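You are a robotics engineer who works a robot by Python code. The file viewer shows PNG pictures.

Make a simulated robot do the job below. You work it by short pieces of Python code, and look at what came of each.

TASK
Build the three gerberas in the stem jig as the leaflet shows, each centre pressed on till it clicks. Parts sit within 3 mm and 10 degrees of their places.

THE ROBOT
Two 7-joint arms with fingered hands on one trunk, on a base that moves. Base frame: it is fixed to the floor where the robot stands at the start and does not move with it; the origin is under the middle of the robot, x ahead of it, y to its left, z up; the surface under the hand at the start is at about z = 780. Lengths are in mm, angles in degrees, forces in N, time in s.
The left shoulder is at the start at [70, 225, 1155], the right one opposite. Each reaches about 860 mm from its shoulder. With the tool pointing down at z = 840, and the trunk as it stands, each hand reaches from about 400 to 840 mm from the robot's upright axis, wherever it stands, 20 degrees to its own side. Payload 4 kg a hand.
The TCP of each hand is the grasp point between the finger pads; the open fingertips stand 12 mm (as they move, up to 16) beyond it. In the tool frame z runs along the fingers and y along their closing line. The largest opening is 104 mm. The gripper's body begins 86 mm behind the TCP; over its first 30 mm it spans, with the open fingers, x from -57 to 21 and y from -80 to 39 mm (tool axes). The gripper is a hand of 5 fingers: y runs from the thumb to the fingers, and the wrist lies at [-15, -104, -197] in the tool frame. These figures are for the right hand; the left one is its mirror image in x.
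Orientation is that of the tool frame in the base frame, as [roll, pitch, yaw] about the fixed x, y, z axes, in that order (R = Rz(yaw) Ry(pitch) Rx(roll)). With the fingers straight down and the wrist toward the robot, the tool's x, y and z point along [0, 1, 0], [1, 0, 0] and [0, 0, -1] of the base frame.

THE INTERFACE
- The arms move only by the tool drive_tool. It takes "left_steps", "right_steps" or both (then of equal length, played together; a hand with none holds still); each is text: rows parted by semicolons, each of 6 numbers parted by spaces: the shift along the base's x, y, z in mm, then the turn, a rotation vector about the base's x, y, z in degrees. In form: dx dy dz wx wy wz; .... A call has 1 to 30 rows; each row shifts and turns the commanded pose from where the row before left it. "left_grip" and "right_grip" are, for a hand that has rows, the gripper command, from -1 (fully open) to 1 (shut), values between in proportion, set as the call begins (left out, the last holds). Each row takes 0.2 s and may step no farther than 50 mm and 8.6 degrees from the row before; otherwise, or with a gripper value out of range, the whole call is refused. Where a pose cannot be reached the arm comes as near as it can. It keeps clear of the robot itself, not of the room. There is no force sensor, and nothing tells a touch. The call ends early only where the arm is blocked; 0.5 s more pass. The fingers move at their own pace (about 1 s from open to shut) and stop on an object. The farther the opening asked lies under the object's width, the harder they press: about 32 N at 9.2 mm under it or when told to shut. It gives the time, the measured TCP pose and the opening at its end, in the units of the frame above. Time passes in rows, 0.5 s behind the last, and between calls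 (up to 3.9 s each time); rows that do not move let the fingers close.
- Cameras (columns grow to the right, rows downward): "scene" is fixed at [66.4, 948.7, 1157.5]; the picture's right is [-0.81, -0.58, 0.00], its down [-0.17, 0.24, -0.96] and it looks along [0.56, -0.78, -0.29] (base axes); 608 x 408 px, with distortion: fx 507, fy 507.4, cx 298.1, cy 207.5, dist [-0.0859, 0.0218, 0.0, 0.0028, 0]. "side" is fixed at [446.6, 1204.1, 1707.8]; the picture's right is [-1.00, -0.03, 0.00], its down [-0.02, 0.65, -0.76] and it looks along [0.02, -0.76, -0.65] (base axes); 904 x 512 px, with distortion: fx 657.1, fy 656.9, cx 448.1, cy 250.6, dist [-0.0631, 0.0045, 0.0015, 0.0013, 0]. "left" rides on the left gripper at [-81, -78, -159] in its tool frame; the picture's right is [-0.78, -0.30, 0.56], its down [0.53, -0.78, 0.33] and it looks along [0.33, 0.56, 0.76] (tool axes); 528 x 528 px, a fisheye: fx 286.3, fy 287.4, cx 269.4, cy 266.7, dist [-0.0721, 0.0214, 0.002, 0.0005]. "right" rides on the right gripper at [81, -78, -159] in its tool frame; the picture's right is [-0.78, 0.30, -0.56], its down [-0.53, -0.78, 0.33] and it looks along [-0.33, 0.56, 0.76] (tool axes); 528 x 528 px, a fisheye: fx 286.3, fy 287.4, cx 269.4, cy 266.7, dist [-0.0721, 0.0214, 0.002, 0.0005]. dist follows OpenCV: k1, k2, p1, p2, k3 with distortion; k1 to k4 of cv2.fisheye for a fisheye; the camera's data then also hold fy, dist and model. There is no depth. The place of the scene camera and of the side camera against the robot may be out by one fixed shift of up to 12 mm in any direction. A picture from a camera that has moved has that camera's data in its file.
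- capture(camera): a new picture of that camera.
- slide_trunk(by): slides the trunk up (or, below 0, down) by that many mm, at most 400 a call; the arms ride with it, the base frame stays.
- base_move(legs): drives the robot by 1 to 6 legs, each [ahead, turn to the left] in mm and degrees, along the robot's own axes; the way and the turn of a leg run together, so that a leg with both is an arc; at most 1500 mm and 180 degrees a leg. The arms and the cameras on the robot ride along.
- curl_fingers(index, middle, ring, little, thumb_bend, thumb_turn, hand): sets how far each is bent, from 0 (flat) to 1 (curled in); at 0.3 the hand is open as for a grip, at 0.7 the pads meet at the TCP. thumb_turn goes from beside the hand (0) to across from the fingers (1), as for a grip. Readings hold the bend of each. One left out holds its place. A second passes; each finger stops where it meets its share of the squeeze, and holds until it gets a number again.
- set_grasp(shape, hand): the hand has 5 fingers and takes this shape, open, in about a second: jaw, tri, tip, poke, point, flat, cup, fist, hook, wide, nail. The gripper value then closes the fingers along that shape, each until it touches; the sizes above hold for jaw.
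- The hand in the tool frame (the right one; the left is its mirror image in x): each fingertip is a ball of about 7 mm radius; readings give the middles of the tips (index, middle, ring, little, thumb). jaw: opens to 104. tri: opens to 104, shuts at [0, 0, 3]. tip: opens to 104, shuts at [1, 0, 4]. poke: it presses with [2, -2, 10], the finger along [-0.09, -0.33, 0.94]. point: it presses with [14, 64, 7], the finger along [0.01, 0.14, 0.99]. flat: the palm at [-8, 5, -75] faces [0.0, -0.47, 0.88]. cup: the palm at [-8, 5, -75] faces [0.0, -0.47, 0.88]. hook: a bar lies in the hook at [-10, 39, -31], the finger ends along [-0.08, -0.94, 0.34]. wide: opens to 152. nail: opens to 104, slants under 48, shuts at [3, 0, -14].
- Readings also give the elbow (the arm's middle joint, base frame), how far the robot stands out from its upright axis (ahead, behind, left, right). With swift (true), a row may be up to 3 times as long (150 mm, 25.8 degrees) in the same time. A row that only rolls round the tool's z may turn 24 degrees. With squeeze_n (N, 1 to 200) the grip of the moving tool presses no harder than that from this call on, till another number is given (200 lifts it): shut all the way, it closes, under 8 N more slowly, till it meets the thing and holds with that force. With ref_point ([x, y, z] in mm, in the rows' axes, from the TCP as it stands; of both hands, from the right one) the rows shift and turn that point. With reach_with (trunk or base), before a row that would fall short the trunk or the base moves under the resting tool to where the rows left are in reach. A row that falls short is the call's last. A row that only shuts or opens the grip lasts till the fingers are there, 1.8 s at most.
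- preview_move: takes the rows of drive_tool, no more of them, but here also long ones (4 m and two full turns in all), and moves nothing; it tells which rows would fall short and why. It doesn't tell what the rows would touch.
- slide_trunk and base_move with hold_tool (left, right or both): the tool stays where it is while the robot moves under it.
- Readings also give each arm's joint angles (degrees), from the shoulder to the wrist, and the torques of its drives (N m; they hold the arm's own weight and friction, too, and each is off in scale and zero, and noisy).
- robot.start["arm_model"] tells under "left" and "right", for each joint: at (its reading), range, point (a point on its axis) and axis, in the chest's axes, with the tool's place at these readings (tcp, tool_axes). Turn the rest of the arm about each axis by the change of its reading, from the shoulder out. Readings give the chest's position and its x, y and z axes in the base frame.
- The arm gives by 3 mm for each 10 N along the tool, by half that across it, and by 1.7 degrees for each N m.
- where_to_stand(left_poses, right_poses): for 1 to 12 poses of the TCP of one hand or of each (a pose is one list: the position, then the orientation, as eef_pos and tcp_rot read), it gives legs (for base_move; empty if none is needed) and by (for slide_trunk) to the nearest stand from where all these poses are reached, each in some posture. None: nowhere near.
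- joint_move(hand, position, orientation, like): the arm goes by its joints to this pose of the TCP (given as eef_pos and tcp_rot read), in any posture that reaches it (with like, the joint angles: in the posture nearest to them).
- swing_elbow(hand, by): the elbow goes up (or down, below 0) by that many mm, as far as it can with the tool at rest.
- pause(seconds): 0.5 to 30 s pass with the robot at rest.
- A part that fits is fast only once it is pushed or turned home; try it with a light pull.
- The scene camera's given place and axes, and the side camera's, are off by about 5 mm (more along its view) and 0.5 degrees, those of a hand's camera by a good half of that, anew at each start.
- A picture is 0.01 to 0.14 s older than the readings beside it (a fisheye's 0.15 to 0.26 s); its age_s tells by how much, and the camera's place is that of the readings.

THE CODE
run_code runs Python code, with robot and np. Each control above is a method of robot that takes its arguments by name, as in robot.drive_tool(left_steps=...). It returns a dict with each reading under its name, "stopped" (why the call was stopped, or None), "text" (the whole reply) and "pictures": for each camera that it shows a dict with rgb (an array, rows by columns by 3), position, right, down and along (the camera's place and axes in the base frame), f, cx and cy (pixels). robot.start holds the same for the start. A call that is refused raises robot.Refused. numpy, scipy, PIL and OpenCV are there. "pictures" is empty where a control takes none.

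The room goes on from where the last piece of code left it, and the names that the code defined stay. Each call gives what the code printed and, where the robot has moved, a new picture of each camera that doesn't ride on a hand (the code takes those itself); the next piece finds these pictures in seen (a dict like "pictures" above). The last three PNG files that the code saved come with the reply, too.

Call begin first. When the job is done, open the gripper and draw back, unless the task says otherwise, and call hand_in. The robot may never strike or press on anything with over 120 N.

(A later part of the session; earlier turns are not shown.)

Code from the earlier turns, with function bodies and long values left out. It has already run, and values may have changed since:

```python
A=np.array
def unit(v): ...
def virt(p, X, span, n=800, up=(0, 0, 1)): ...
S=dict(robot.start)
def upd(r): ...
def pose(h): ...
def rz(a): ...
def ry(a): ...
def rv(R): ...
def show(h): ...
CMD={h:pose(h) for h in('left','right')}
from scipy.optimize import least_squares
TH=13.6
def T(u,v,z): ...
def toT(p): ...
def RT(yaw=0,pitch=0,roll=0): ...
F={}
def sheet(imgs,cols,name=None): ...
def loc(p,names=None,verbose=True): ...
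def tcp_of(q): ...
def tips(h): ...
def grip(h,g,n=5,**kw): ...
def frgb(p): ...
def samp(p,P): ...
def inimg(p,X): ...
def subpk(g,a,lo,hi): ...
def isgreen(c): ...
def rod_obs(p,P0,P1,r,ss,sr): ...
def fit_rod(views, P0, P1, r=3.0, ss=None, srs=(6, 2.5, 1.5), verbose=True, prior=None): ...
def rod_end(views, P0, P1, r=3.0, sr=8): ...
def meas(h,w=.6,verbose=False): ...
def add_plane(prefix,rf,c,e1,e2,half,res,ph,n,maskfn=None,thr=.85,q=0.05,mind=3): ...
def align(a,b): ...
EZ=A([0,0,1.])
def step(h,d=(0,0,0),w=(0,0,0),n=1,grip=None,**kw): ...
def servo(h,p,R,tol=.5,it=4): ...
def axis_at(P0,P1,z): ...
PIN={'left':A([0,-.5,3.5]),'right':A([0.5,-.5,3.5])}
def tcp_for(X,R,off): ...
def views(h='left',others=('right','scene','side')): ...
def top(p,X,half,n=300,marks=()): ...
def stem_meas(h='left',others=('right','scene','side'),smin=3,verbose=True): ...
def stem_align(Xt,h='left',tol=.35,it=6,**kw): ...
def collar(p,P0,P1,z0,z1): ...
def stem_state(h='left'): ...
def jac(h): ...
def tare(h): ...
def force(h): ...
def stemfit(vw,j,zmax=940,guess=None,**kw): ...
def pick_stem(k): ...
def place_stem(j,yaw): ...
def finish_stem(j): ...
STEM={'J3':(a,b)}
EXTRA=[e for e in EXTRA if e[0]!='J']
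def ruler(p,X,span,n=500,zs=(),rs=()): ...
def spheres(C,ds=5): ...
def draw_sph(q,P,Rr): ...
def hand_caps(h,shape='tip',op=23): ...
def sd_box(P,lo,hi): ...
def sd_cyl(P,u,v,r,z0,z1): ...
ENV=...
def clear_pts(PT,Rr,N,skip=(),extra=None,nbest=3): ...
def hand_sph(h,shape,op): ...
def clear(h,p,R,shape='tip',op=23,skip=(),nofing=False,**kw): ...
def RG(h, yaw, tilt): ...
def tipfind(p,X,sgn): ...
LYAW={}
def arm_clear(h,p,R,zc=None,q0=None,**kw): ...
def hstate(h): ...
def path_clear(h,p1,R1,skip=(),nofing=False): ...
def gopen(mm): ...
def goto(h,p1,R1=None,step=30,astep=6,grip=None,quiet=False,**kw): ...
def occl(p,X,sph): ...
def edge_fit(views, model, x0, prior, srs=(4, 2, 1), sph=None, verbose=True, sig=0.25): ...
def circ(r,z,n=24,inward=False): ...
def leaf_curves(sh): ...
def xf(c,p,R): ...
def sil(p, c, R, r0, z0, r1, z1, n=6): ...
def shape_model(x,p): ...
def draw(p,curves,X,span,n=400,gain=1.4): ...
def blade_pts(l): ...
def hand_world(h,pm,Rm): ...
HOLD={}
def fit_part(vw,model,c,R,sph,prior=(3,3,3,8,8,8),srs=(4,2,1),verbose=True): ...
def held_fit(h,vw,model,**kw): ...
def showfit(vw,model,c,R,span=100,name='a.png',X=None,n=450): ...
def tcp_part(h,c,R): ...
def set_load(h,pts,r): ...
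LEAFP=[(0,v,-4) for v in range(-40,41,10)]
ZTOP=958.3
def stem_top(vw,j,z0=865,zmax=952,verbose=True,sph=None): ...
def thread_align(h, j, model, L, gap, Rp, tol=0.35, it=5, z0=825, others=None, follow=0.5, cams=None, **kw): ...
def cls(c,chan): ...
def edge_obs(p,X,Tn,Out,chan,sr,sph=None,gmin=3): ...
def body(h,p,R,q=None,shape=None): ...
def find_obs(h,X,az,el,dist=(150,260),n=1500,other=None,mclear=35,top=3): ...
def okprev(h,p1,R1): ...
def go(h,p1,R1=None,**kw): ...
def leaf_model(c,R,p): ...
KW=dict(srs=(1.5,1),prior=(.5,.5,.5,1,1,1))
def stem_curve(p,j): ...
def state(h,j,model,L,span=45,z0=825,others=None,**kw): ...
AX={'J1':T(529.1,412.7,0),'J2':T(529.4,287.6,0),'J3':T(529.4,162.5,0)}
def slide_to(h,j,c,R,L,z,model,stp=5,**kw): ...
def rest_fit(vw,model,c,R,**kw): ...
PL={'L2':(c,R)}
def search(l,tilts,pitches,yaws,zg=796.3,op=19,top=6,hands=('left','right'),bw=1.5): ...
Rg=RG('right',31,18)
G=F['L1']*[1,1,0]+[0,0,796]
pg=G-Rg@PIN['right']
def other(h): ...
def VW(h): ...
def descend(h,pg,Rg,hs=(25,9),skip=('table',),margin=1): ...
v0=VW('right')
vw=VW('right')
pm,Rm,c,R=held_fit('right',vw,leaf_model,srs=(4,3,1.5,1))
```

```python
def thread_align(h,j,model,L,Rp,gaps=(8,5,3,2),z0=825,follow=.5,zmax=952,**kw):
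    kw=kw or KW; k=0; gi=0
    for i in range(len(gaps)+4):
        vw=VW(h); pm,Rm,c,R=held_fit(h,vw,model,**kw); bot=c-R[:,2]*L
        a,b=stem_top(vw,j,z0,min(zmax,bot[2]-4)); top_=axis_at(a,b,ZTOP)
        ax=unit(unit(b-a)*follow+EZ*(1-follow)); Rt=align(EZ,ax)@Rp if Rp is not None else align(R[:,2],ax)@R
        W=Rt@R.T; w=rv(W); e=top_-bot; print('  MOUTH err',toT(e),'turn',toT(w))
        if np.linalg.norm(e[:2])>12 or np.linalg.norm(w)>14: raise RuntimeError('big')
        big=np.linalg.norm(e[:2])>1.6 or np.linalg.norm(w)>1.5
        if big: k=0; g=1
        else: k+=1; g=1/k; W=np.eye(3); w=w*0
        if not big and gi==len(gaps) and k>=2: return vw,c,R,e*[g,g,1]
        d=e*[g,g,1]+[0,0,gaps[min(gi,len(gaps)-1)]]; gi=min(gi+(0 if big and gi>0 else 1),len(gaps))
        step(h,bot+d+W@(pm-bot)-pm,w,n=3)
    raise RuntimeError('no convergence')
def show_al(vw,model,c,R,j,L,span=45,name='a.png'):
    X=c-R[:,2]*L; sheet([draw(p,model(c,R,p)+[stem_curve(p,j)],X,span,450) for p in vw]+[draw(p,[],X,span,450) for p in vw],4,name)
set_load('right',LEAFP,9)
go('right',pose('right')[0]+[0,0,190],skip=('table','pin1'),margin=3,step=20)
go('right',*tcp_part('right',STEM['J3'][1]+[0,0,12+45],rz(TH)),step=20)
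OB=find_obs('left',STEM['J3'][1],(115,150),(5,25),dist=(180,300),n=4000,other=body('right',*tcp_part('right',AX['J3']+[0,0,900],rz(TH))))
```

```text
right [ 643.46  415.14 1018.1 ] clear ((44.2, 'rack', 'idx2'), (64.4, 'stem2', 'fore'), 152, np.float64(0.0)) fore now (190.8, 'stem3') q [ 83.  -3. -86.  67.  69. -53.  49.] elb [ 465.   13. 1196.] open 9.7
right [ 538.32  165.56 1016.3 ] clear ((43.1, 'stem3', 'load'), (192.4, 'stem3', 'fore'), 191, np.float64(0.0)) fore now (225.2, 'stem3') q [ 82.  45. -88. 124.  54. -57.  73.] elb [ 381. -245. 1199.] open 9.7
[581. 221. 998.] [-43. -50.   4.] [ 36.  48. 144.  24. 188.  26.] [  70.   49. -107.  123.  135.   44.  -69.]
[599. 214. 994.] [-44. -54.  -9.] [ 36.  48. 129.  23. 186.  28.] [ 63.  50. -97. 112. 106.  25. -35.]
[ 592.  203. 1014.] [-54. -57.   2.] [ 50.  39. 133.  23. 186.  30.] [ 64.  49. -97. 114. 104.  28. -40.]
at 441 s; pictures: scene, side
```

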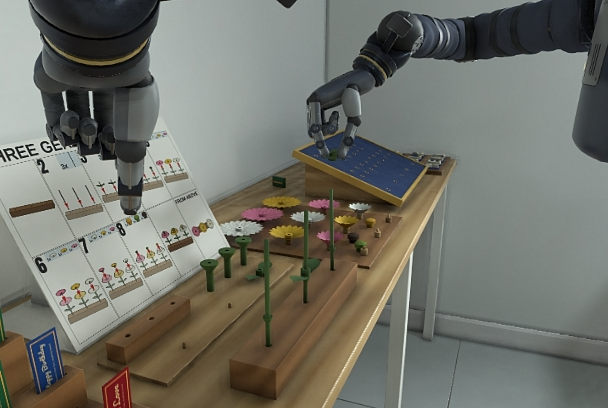

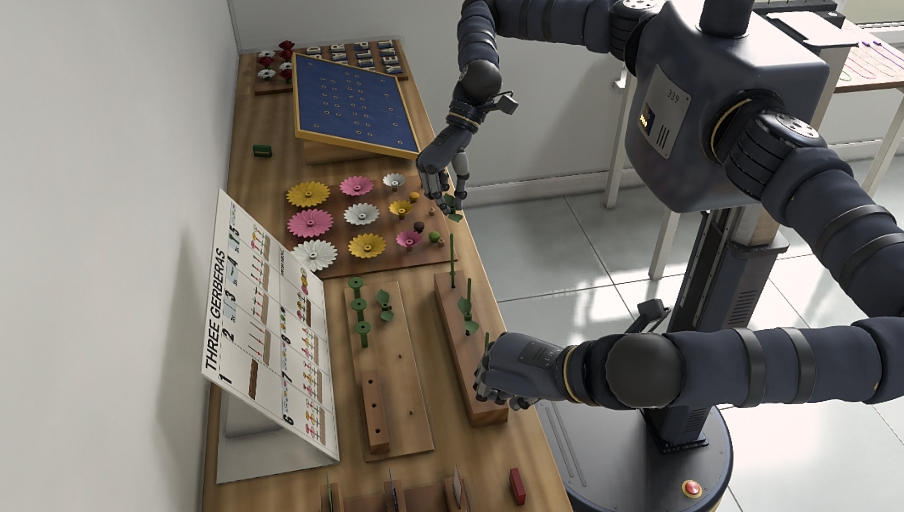

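```python
go('right',*tcp_part('right',STEM['J3'][1]+[0,0,12+14],rz(TH)),step=10,skip=('stem3',))
vw,c,R,e=thread_align('right','J3',leaf_model,12,rz(TH)); show_al(vw,leaf_model,c,R,'J3',12); print(e,[v.get('n') for v in vw])
```

```text
right [539.78 166.03 985.1 ] clear ((72.4, 'stem2', 'load'), (197.2, 'stem3', 'fore'), 396, np.float64(0.0)) fore now (197.9, 'stem3') q [ 78.  45. -90. 123.  49. -55.  73.] elb [ 379. -242. 1180.] open 9.7
  fit right[42, 0, 10] 0.15; left[23, 10] 0.16; scene[32, 9] 0.22; side[50, 8, 19] 0.15; sd [0.07 0.08 0.1  0.26 0.38 0.18]
  part [533.7  165.79 985.35] rot [ 0.86 -1.08 -0.38] in tool [ 1.39 -5.03  1.25]
  rod [530.04 162.38 820.  ] [534.06 167.54 958.  ] | right n15 +0.00 w5.9; scene n34 +0.04 w5.2; side n20 -0.03 w5.4
  MOUTH err [  0.14   1.58 -15.05] turn [-1.93  1.92  0.37]
  fit right[42, 0, 10] 0.11; left[42, 9] 0.32; scene[32, 9] 0.20; side[58, 7, 20] 0.19; sd [0.07 0.07 0.11 0.23 0.35 0.17]
  part [534.42 167.52 977.59] rot [-0.87  1.08 -0.31] in tool [ 1.27 -4.82  1.66]
  rod [529.96 162.75 820.  ] [534.07 166.84 958.  ] | right n18 -0.00 w6.2; scene n32 -0.02 w5.1; side n20 +0.12 w5.4
  MOUTH err [-0.11 -0.49 -7.3 ] turn [ 0.02 -0.23  0.32]
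  fit right[42, 0, 10] 0.18; left[33, 10] 0.43; scene[28, 10] 0.15; side[60, 9, 20] 0.19; sd [0.07 0.07 0.11 0.25 0.37 0.17]
  part [534.65 166.82 975.01] rot [-0.72  0.61 -0.16] in tool [ 1.2  -4.85  1.69]
  rod [529.86 163.02 820.  ] [534.05 166.65 958.  ] | right n14 +0.00 w6.2; scene n31 -0.03 w5.3; side n22 +0.12 w5.2
  MOUTH err [-0.46 -0.01 -4.72] turn [-0.03  0.26  0.16]
  fit right[42, 0, 10] 0.14; left[36, 10] 0.27; scene[30, 10] 0.11; side[46, 7, 20] 0.21; sd [0.09 0.07 0.1  0.23 0.34 0.2 ]
  part [534.78 166.94 973.84] rot [-0.8   0.55 -0.16] in tool [ 1.22 -4.83  1.72]
  rod [530.21 161.97 820.  ] [533.74 167.26 958.  ] | right n18 +0.03 w5.8; scene n30 -0.11 w5.1; side n21 +0.15 w5.5
  MOUTH err [-0.92  0.51 -3.54] turn [-0.3   0.19  0.16]
  fit right[42, 0, 10] 0.13; left[34, 8] 0.29; scene[26, 10] 0.27; side[51, 6, 20] 0.12; sd [0.08 0.07 0.1  0.21 0.38 0.17]
  part [534.41 166.99 972.02] rot [-1.28  2.09  1.95] in tool [ 1.18 -4.98  1.99]
  rod [529.9  162.94 820.  ] [534.15 166.34 958.  ] | right n15 +0.00 w6.2; scene n30 -0.04 w5.3; side n16 +0.12 w5.4
  MOUTH err [ 0.18 -0.36 -1.73] turn [ 0.56 -1.22 -1.95]
  fit right[42, 0, 10] 0.12; left[32, 9] 0.31; scene[25, 9] 0.21; side[42, 8, 20] 0.14; sd [0.09 0.07 0.11 0.24 0.34 0.2 ]
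  part [534.24 167.13 971.56] rot [-0.16  1.07  0.61] in tool [ 1.15 -4.88  1.96]
  rod [529.93 162.79 820.  ] [534.11 166.7  958.  ] | right n14 +0.03 w6.1; scene n30 -0.02 w5.4; side n21 +0.08 w5.1
  MOUTH err [ 0.1  -0.39 -1.26] turn [-0.65 -0.2  -0.6 ]
  fit right[42, 0, 10] 0.17; left[34, 9] 0.18; scene[31, 10] 0.11; side[50, 5, 20] 0.16; sd [0.07 0.07 0.1  0.23 0.35 0.17]
  part [534.63 166.43 972.32] rot [-0.51  1.    0.42] in tool [ 1.12 -4.89  1.93]
  rod [529.95 162.86 820.  ] [534.04 166.6  958.  ] | right n18 -0.01 w6.0; scene n31 -0.03 w5.4; side n24 +0.14 w5.5
  MOUTH err [-0.38  0.28 -2.02] turn [-0.27 -0.15 -0.42]
[-0.22  0.09 -2.02] [39, 21, None, None]
at 452 s; pictures: scene, side, a.png
```

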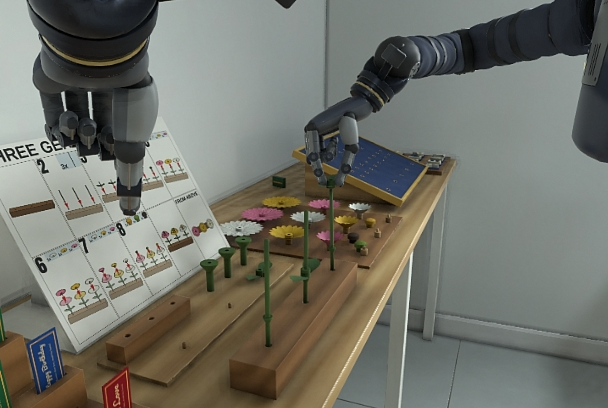

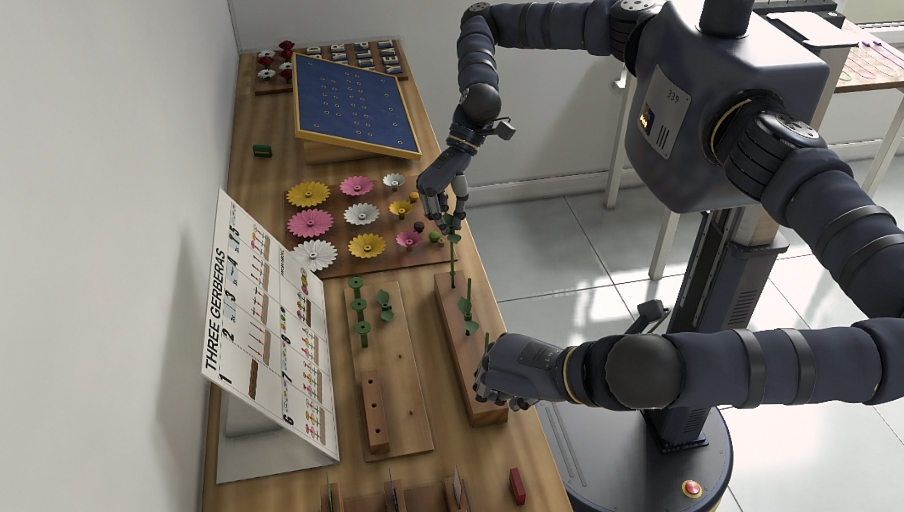

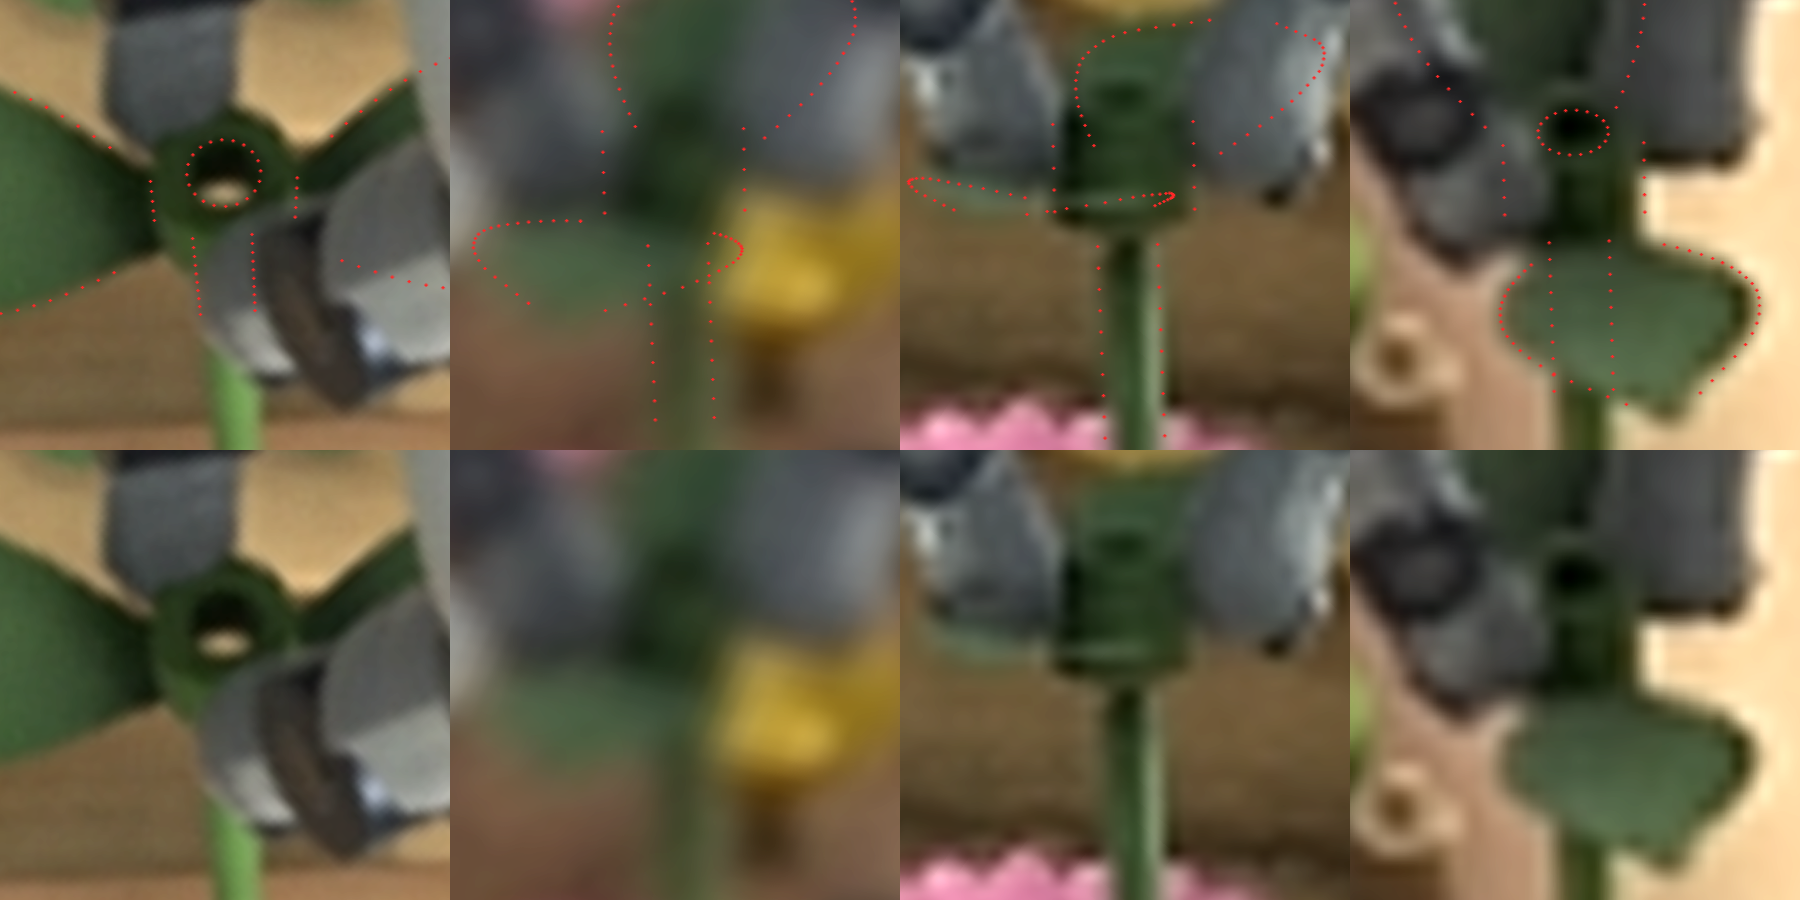

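```python
tare('right'); step('right',e*[1,1,0]+T(-.25,0,-1),n=1); step('right',(0,0,-6),n=6)
vw,c,R=state('right','J3',leaf_model,12)
```

```text
fit right[42, 0, 9] 0.16; left[34, 9] 0.23; scene[28, 10] 0.18; side[49, 6, 20] 0.13; sd [0.08 0.08 0.12 0.26 0.4  0.18]
  part [533.41 167.02 965.58] rot [-0.69  0.73 -0.05] in tool [ 1.16 -5.02  2.08]
  rod [530.37 161.5  820.  ] [533.44 168.35 958.  ] | right n18 +0.02 w6.1; left n1 -0.99 w5.1; scene n32 +0.01 w4.9; side n13 +0.15 w5.4
  mouth z 953.6 off [0.08 1.26] force [-0.3  -0.45  0.46]
at 454 s; pictures: scene, side, a.png
```

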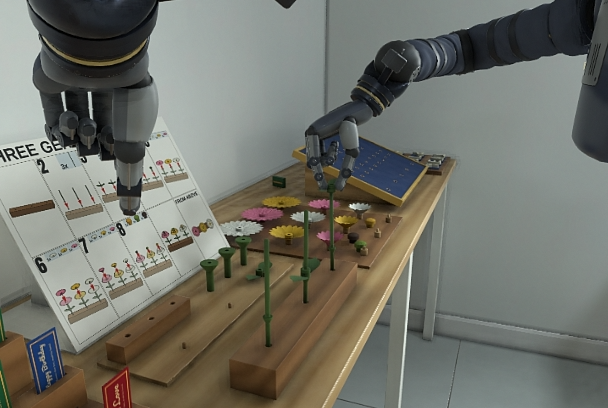

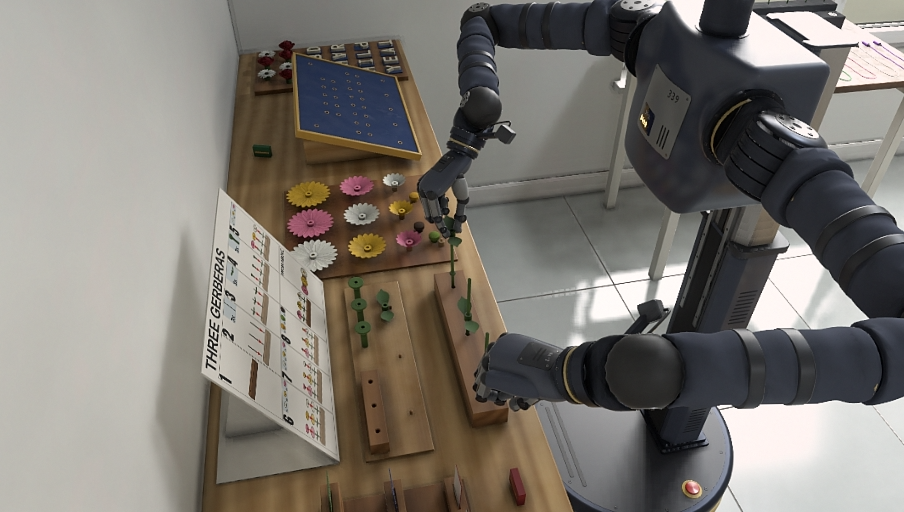

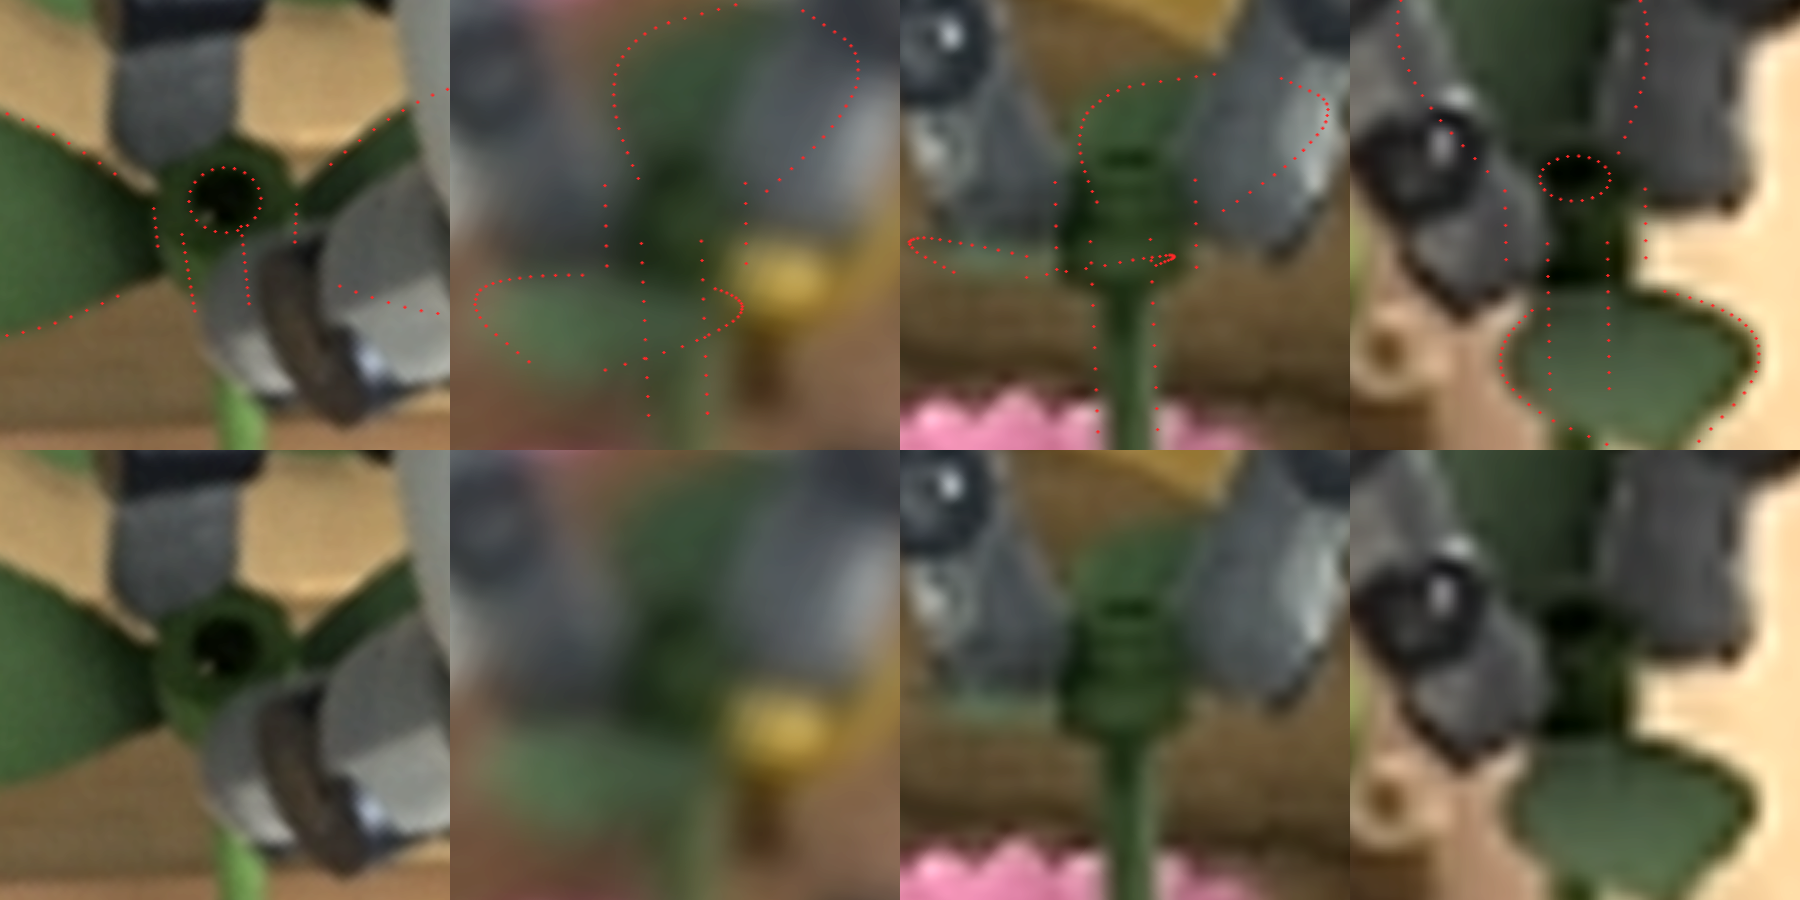

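```python
def finish_leaf(h,j,c,R):
    for z in(935,895,866): vw,c,R=slide_to(h,j,c,R,12,z,leaf_model)
    W=rz(TH)@R.T; w=rv(W); w=w if np.linalg.norm(w)>1 else w*0
    step(h,AX[j]+[0,0,872.4]-c,w,n=4)
    vw,c,R=state(h,j,leaf_model,12,span=70)
    grip(h,gopen(22),n=5); step(h,(0,0,12),n=3)
    Rm=CMD[h][1]; go(h,CMD[h][0]+[0,0,100]+Rm[:,0]*[1,1,0]*(15 if h=='left' else -15),margin=2,step=15)
    vw=VW(h); c,R=rest_fit(vw,leaf_model,c,R,srs=(3,1.5,1)); stem_top(vw,j,825); showfit(vw,leaf_model,c,R,110,name='b.png'); PL['L'+j[1]]=(c,R)
    u,v,_=toT(AX[j]); ENV['leaf'+j]=('b',(u-13,v-45,860),(u+13,v+45,873))
finish_leaf('right','J3',c,R)
```

```text
clear ((3.4, 'stem3', np.str_('thb1')), (169.0, 'stem3', 'fore'), 401, np.float64(0.0))
  fit right[37, 0, 1] 0.16; left[40, 9] 0.26; scene[19, 8] 0.11; side[54, 7, 11] 0.15; sd [0.1  0.1  0.13 0.28 0.43 0.2 ]
  part [528.53 162.34 946.75] rot [-0.14  0.57 -1.77] in tool [ 1.51 -5.47  2.34]
  rod [529.33 161.87 820.  ] [529.22 162.18 958.  ] | right n10 +0.11 w6.2; left n1 +0.02 w5.8; scene n27 -0.08 w5.3; side n16 +0.26 w5.8
  mouth z 934.8 off [ 0.83 -0.18] force [ 0.82  0.82 -0.73]
clear ((2.0, 'stem3', np.str_('thb1')), (137.8, 'stem3', 'fore'), 401, np.float64(0.0))
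  fit right[42, 0, 1] 0.15; left[59, 8, 11] 0.27; scene[29, 10] 0.32; side[52, 5, 8] 0.21; sd [0.09 0.09 0.16 0.31 0.37 0.18]
  part [530.37 163.   907.04] rot [-0.1   0.64 -1.33] in tool [ 1.49 -5.36  2.28]
  rod [529.92 161.48 820.  ] [531.45 167.46 958.  ] | right n4 +0.03 w6.8; scene n19 -0.05 w4.9; side n7 +0.14 w5.0
  mouth z 895.0 off [0.52 1.75] force [ 3.29  3.46 -2.46]
clear ((2.3, 'stem3', np.str_('thb1')), (118.4, 'stem3', 'fore'), 404, np.float64(0.0))
  fit right[42, 0, 1] 0.15; left[61, 7, 15] 0.23; scene[27, 9] 0.35; side[56, 5, 9] 0.14; sd [0.09 0.08 0.15 0.32 0.38 0.2 ]
  part [529.06 162.79 878.55] rot [-1.23  1.33 -0.92] in tool [ 1.61 -5.22  1.62]
  rod [526.22 172.45 820.  ] [532.73 152.83 958.  ] | right n2 +0.00 w5.3; left n1 +0.06 w5.9; scene n13 +0.03 w5.4; side n2 +0.08 w4.9
  mouth z 866.6 off [-0.37  3.29] force [ 3.88  2.76 -2.61]
  fit right[42, 0, 3] 0.13; left[58, 8, 11] 0.38; scene[24, 10] 0.26; side[52, 5, 9] 0.10; sd [0.09 0.08 0.16 0.35 0.39 0.21]
  part [529.71 162.4  872.99] rot [-0.67 -0.17 -0.82] in tool [ 1.82 -5.56  1.46]
  rod [522.49 183.93 820.  ] [534.53 158.44 958.  ] | scene n8 +0.00 w4.9
  mouth z 861.0 off [-3.68 14.1 ] force [ 4.36  3.34 -3.29]
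right open 20.9 bend [0.6, 0.93, 0.95, 0.96, 0.62, 1.0] tips [[-0.3, 19.0, 4.1], [-8.4, -3.0, -47.0], [-24.3, -7.1, -55.3], [-35.8, -9.0, -61.5], [0.0, -18.6, 2.5]]
right [541.21 149.84 985.1 ] clear ((2.6, 'stem3', 'thb2'), (148.6, 'stem3', 'fore'), 412, np.float64(0.0)) fore now (205.2, 'stem3') q [ 79.  47. -91. 124.  49. -54.  73.] elb [ 371. -256. 1188.] open 20.9
  fit right[81, 0, 0] 0.12; left[74, 7, 15] 0.28; scene[52, 9] 0.25; side[82, 10, 19] 0.20; sd [0.05 0.08 0.1  0.2  0.5  0.1 ]
  rest [529.36 162.21 871.98] rot [ 0.1   0.9  -0.47]
  rod [529.44 162.14 820.  ] [529.1  161.43 958.  ] | right n21 +0.01 w5.1; left n3 +0.12 w6.8; scene n32 -0.03 w5.6; side n23 +0.03 w5.6
at 468 s; pictures: scene, side, a.png, b.png
```

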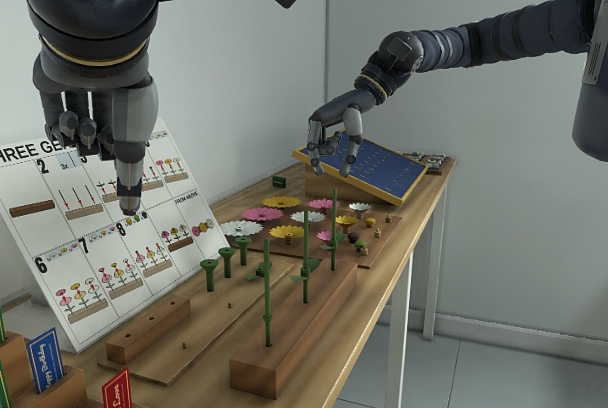

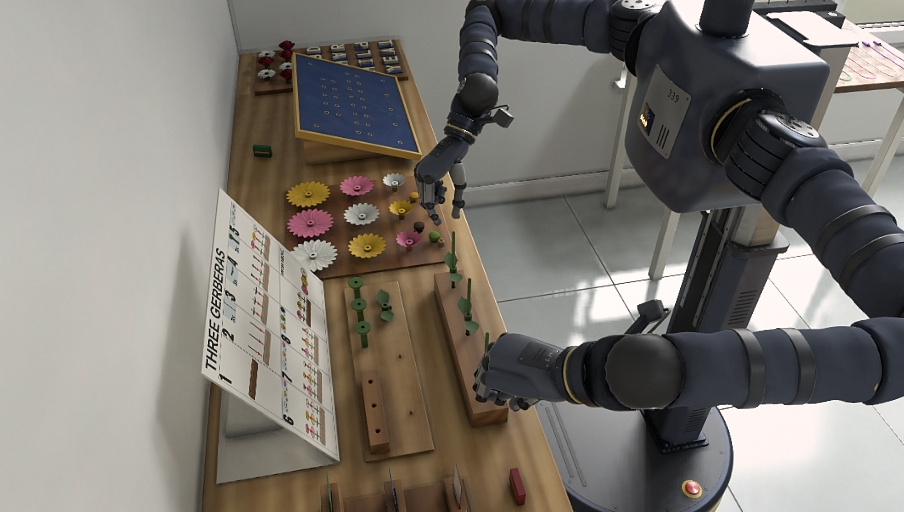

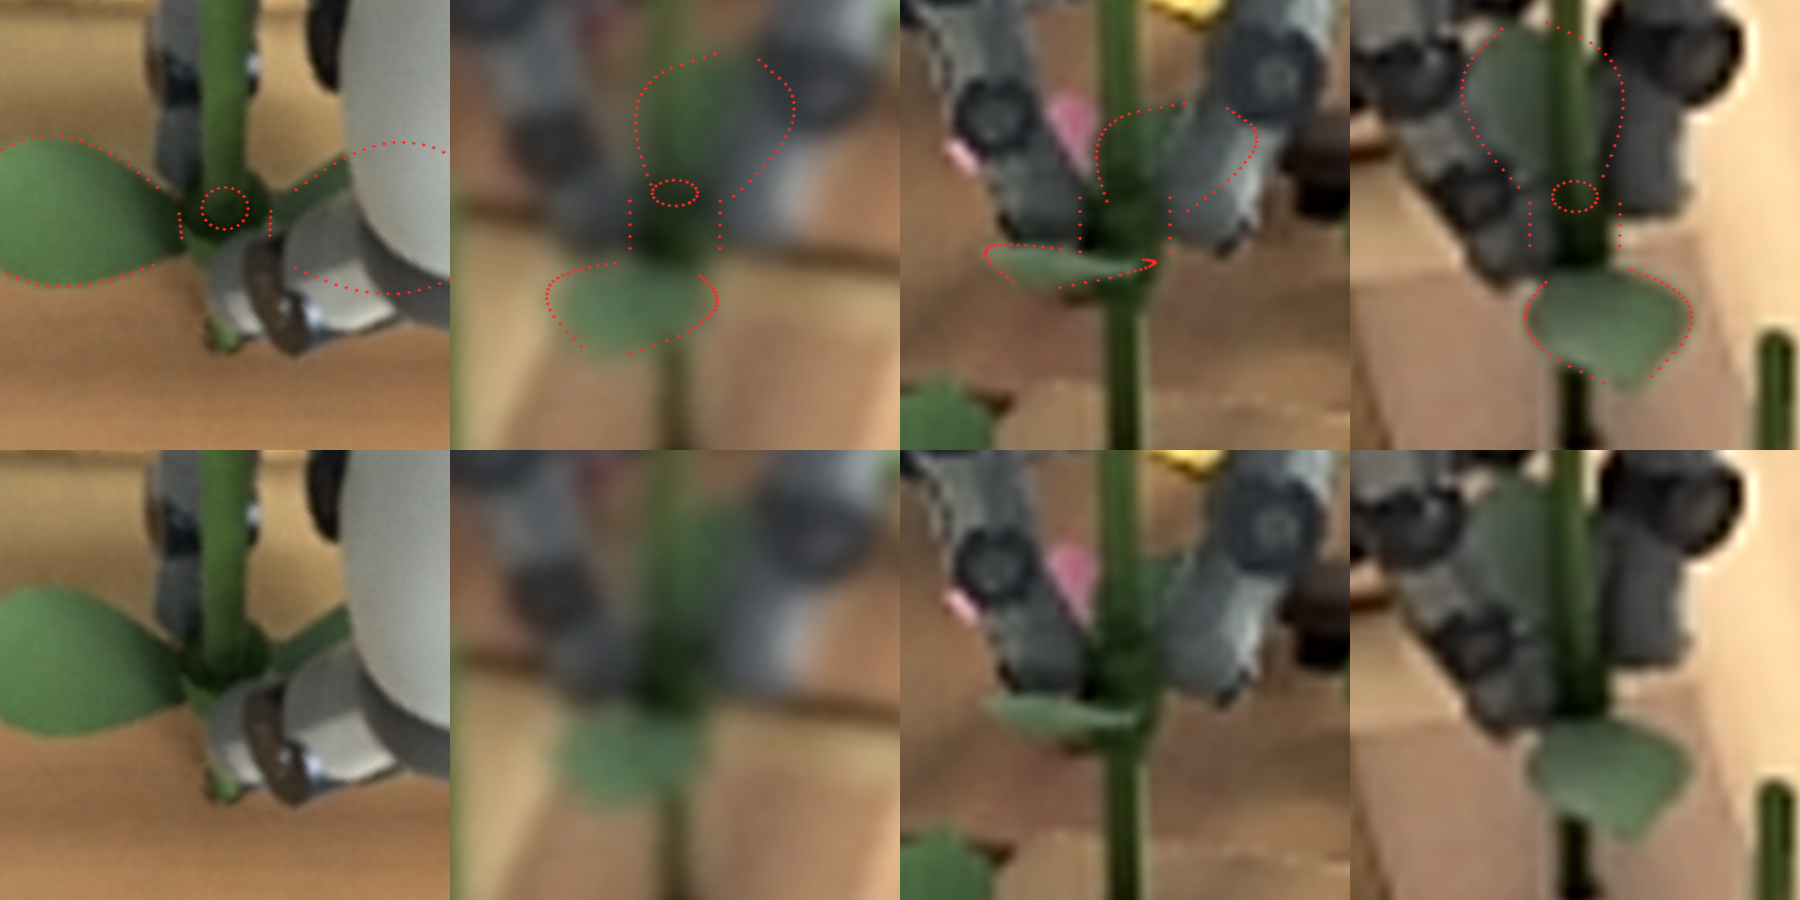

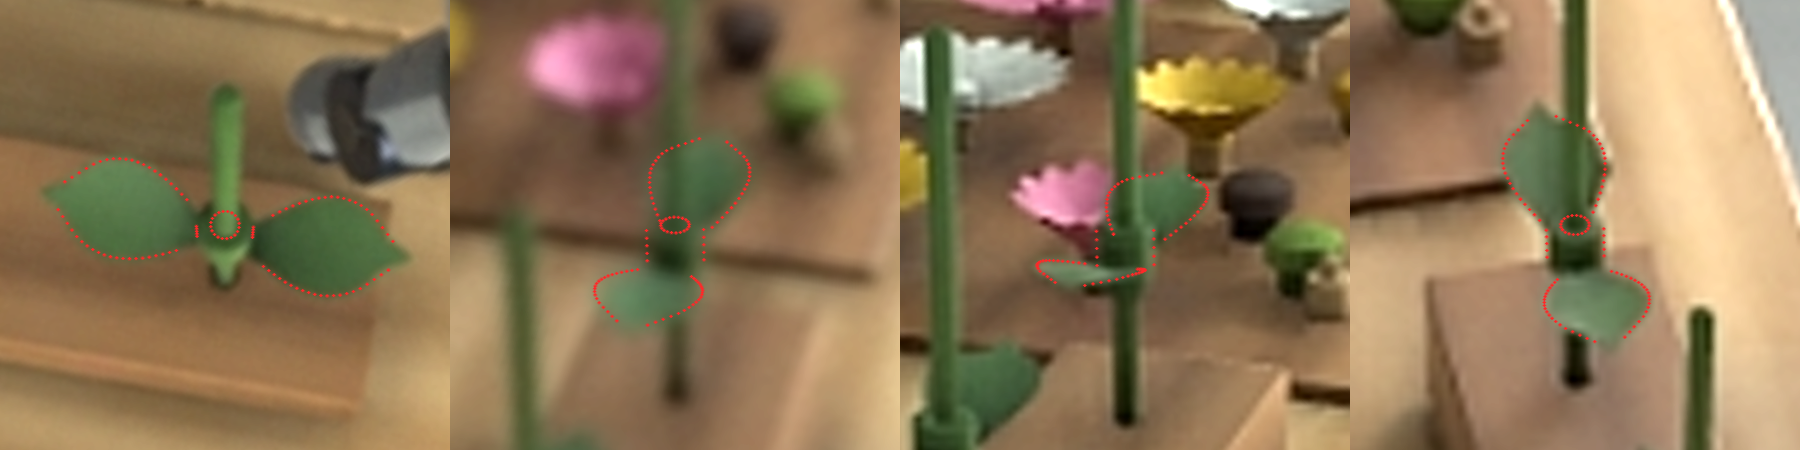

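```python
def stem_top(vw,j,z0=825,zmax=952,verbose=True,r=3.,ss=None):
    P0,P1=STEM[j]
    if np.linalg.norm((P0-AX[j])[:2])>2.5 or np.linalg.norm((P1-AX[j])[:2])>8: P0,P1=AX[j]+[0,0,820],AX[j]+[0,0,958]
    ss=np.arange(z0-820,zmax-820,2.5) if ss is None else ss
    for sr in(8,3,1.5):
        O=[rod_obs(p,P0,P1,r,ss,sr) for p in vw]; o=sum(O,[]); L=np.linalg.norm(P1-P0)
        if not o: break
        Xo=A([x[0] for x in o]); N=A([x[1] for x in o]); W=A([x[2] for x in o]); t=A([x[4] for x in o])[:,None]/L
        def ab(x): return P0+np.r_[x[:2],0],P1+np.r_[x[2:],0]
        def res(x): a,b=ab(x); return ((a+(b-a)*t-Xo)*N).sum(1)
        s=least_squares(lambda x:np.r_[res(x)/(.15*W+.08),(axis_at(*ab(x),791)-AX[j])[:2]/.2,x[2:]/6],np.zeros(4),loss='soft_l1',f_scale=1.2)
        e=res(s.x); P0,P1=ab(s.x)
    if verbose and o:
        k=0;t_=[]
        for p,oo in zip(vw,O):
            if oo: t_.append('%s n%d %+.2f'%(p['cam'],len(oo),np.median(e[k:k+len(oo)])))
            k+=len(oo)
        print('  stem',toT(P0)[:2],toT(P1)[:2],'|','; '.join(t_),'sd',np.sqrt(np.diag(np.linalg.inv(s.jac.T@s.jac)))[2:])
    STEM[j]=(P0,P1); return P0,P1
search('L3',(-17,-15,-13,-11,-9),(-3,0,3,6),range(30,41,2),hands=('right',),top=6)
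Rg=RT(35,2)@ry(-13); G=F['L3']*[1,1,0]+[0,0,796.2]; pg=G-Rg@PIN['right']
grip('right',gopen(19))
go('right',T(560,140,1040),step=20)
go('right',pg+[0,0,230],Rg)
go('right',pg+[0,0,110],Rg)
r=upd(robot.swing_elbow(hand='right',by=60)); show('right')
print(path_clear('right',pg,Rg,skip=('table',)))
```

```text
L3 (2.0, 'right', -17, 3, 38, [(2.2, 'pin3', 'thb2'), (2.4, 'C2', 'mid0')], 0.5) [  74.   19. -107.   83.   37.  -49.   46.] (13.0, 'stem3')
L3 (1.7, 'right', -17, 0, 36, [(1.7, 'pin3', 'thb2'), (6.6, 'stem3', 'wrist0')], 0.4) [  72.   20. -106.   84.   31.  -50.   51.] (5.5, 'stem3')
L3 (1.7, 'right', -17, 3, 36, [(1.7, 'C2', 'mid0'), (1.9, 'pin3', 'thb2')], 0.9) [  74.   18. -107.   83.   36.  -51.   48.] (11.4, 'stem3')
L3 (1.7, 'right', -17, 3, 40, [(2.5, 'pin3', 'thb2'), (3.1, 'C2', 'mid0')], 0.2) [  74.   19. -107.   83.   37.  -48.   44.] (15.0, 'stem3')
L3 (1.7, 'right', -15, 0, 36, [(1.7, 'pin3', 'thb2'), (2.9, 'C2', 'mid0')], 0.4) [  72.   21. -105.   84.   33.  -48.   50.] (11.4, 'stem3')
L3 (1.7, 'right', -15, 3, 38, [(1.7, 'C2', 'mid0'), (2.2, 'pin3', 'thb2')], 0.5) [  74.   20. -106.   82.   39.  -48.   45.] (18.8, 'stem3')
right open 16.3 bend [0.61, 0.93, 0.95, 0.96, 0.64, 1.0] tips [[0.1, 17.0, 3.4], [-8.2, -3.6, -46.9], [-24.3, -7.1, -55.3], [-36.3, -8.5, -60.8], [-0.1, -16.9, 3.9]]
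right [ 559.7   139.09 1040.3 ] clear ((30.5, 'stem3', 'thb2'), (232.2, 'stem3', 'fore'), 415, np.float64(0.0)) fore now (252.4, 'stem3') q [ 85.  48. -87. 122.  61. -56.  67.] elb [ 372. -260. 1215.] open 16.3
right [ 666.17  162.   1030.  ] clear ((76.7, 'stem3', 'thb2'), (231.7, 'stem3', 'fore'), 334, np.float64(0.0)) fore now (231.0, 'stem3') q [ 94.  26. -96.  97.  61. -65.  39.] elb [ 446. -151. 1254.] open 16.3
right [664.89 164.36 910.2 ] clear ((66.1, 'C2', 'idx2'), (114.9, 'stem3', 'fore'), 331, np.float64(0.0)) fore now (115.2, 'stem3') q [  83.   24. -102.   92.   48.  -56.   45.] elb [ 442. -142. 1188.] open 16.3
right t 474.9 pos [607.6, 316.0, 910.4] rot [-178.1, 13.0, 139.3] open 16.3 q [94.1, 19.9, -118.2, 92.3, 51.9, -46.3, 55.1] elb [472.1, -14.5, 1248.1]
((0.7, 'pin3', 'thb2'), (19.5, 'stem3', 'fore'), 340, np.float64(0.0))
at 475 s; pictures: scene, side
```

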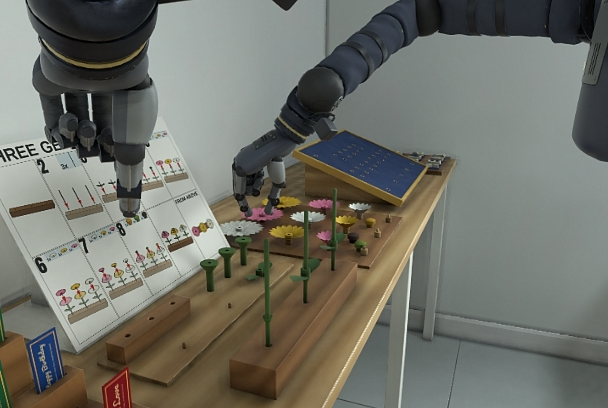

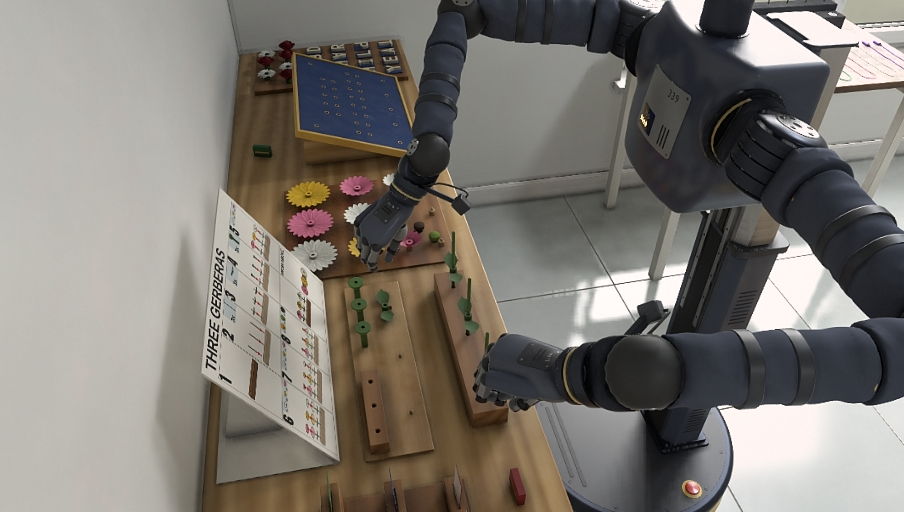

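```python
def hstate(h):
    t=tips(h); return ('tip' if S[h+'_shape'] in('tip','poke','nail') else 'tri'),max(t[0][1]-t[4][1]-15,0)
Rg=RT(38,2)@ry(-15); pg=G-Rg@PIN['right']
print(clear('right',pg,Rg,op=19,skip=('table',),nbest=6))
go('right',pg+[0,0,90],Rg); go('right',pg+[0,0,25],Rg,margin=3,step=12); servo('right',pg+[0,0,25],Rg,tol=.7,it=2)
v0=VW('right'); _=sheet([virt(p,X,150,450) for X in(G+[0,0,30],STEM['J3'][1]) for p in v0],4,'a.png')
```

```text
[(2.1, 'pin3', 'thb2'), (2.2, 'C2', 'mid0'), (10.6, 'C3', 'lit0'), (11.9, 'C2t', 'mid0'), (13.0, 'stem3', 'cam0'), (23.6, 'C3t', 'lit0')]
right [664.8  163.15 889.7 ] clear ((47.1, 'C2', 'idx2'), (94.1, 'stem3', 'fore'), 342, np.float64(0.0)) fore now (94.3, 'stem3') q [  92.   19. -120.   91.   49.  -44.   55.] elb [ 455. -116. 1238.] open 16.3
right [664.71 163.17 825.3 ] clear ((9.4, 'C2', 'idx1'), (35.6, 'stem3', 'fore'), 348, np.float64(0.0)) fore now (37.5, 'stem3') q [  85.   17. -121.   85.   41.  -41.   58.] elb [ 459. -104. 1196.] open 16.3
  servo [-0.39 -1.09 -1.23] [-0.16 -0.15  0.13] 33
  servo [ 0.16  0.13 -0.26] [ 0.3   0.12 -0.37] 33
at 479 s; pictures: scene, side, a.png
```

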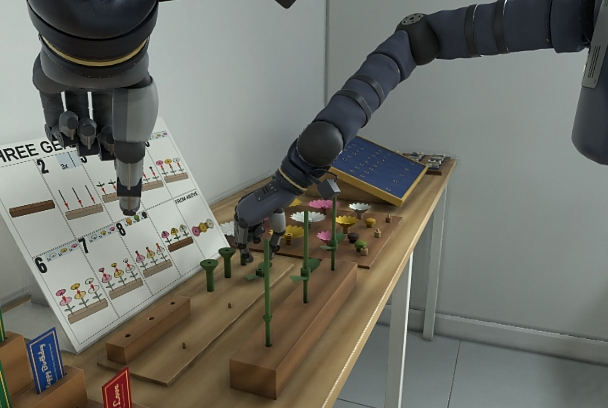

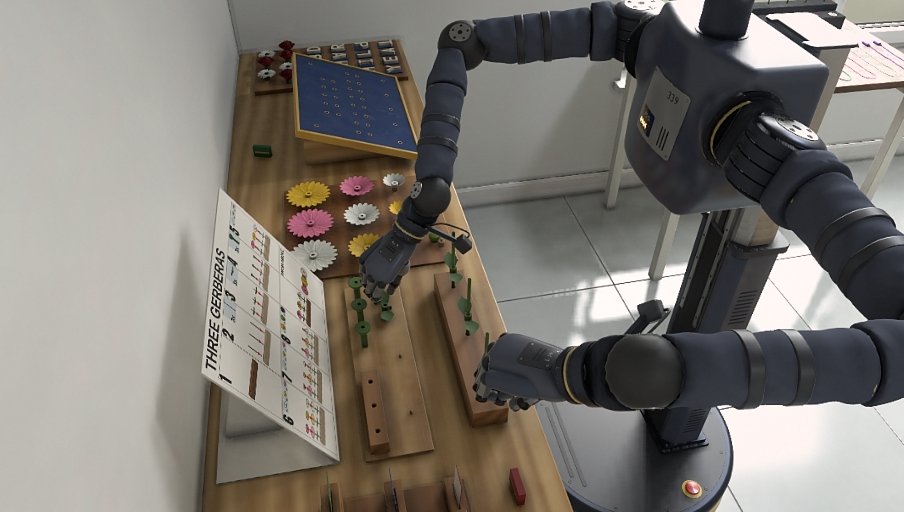

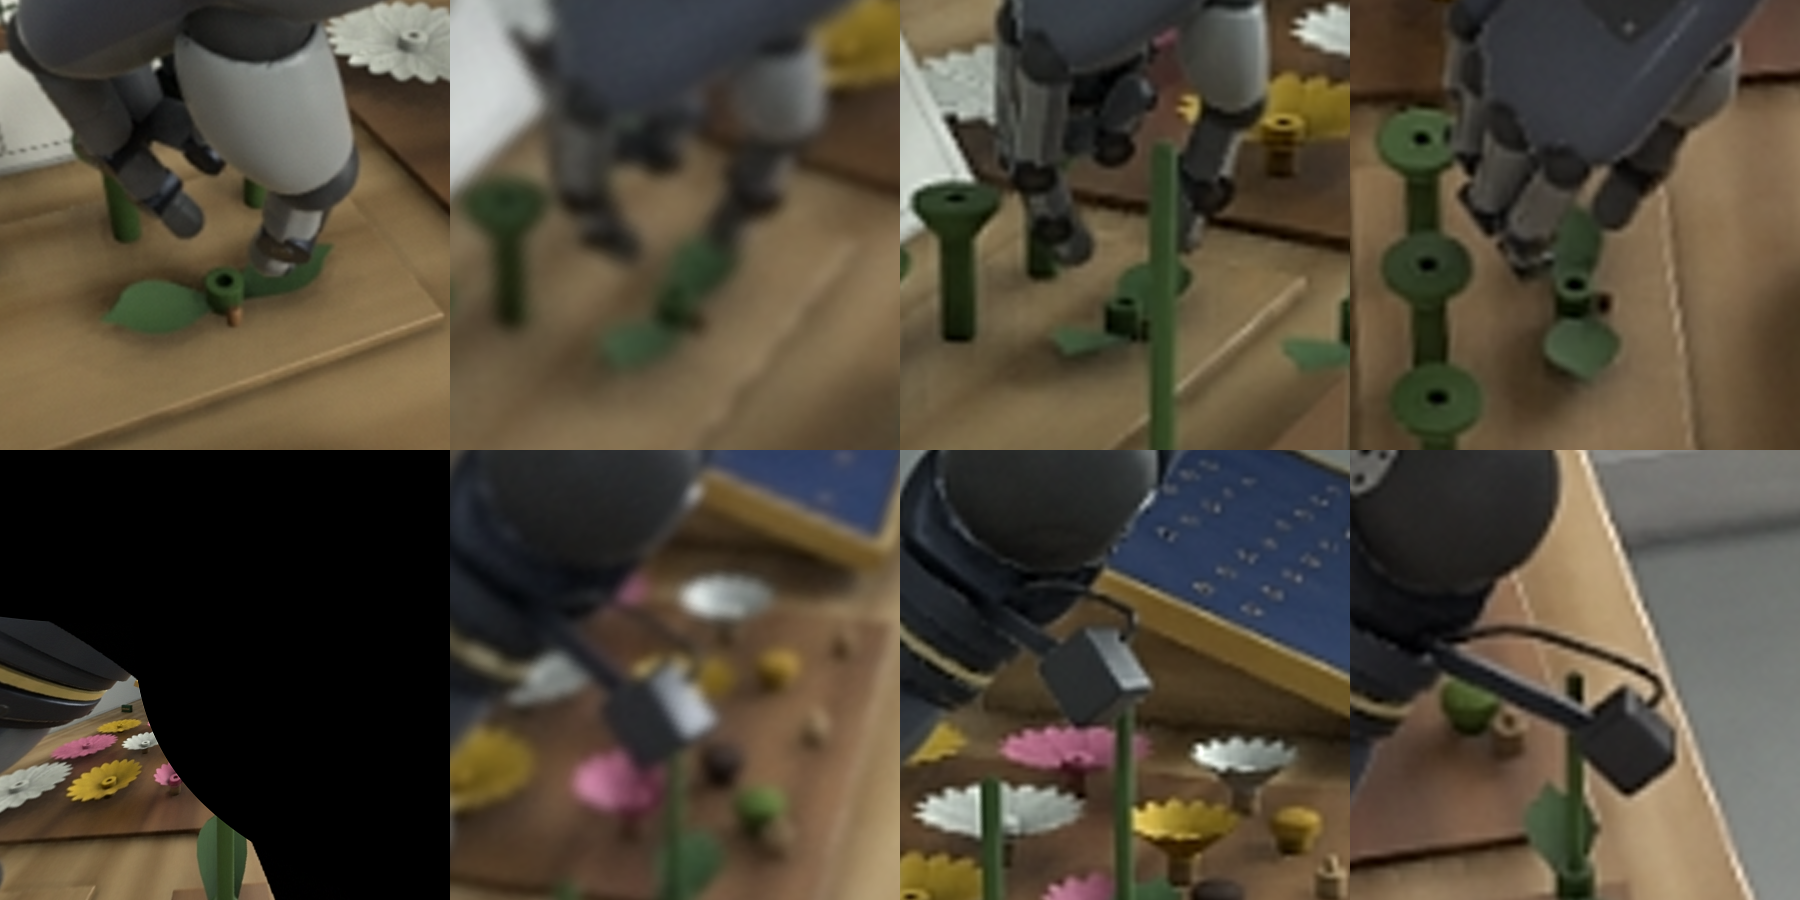

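```python
descend('right',pg,Rg,hs=(9,),margin=0.5)
v0=VW('right'); EXTRA.remove('L3')
pm,Rm=tcp_of(v0[0]); HOLD['right']=(Rm.T@(F['L3']-pm),Rm.T@rz(TH+LYAW['L3']))
_=sheet([virt(p,G+[0,0,15],110,450) for p in v0],4,'b.png')
grip('right',1,n=6,squeeze_n=5)
v1=VW('right')
_=sheet([virt(p,G,70,450) for p in v1],4,'a.png')
```

```text
right [666.15 164.47 808.  ] clear ((4.2, 'C2', 'mid0'), (23.2, 'stem3', 'fore'), 360, np.float64(0.0)) fore now (24.5, 'stem3') q [  83.   16. -121.   82.   40.  -40.   58.] elb [ 456. -100. 1180.] open 16.3
  servo [-1.03 -1.29 -0.21] [ 0.25  0.13 -0.44] 30
  servo [0.24 0.65 0.03] [-0.14 -0.19  0.06] 31
at grasp, off [ 0.04 -0.15  0.49] force [1.71 1.24 0.11]
right open 6.3 bend [0.65, 0.97, 0.98, 1.0, 0.67, 1.0] tips [[1.2, 11.3, 3.9], [-7.6, -3.1, -53.2], [-25.2, -5.7, -60.4], [-36.8, -7.6, -66.3], [-0.3, -12.6, 3.1]]
at 486 s; pictures: scene, side, b.png, a.png
```

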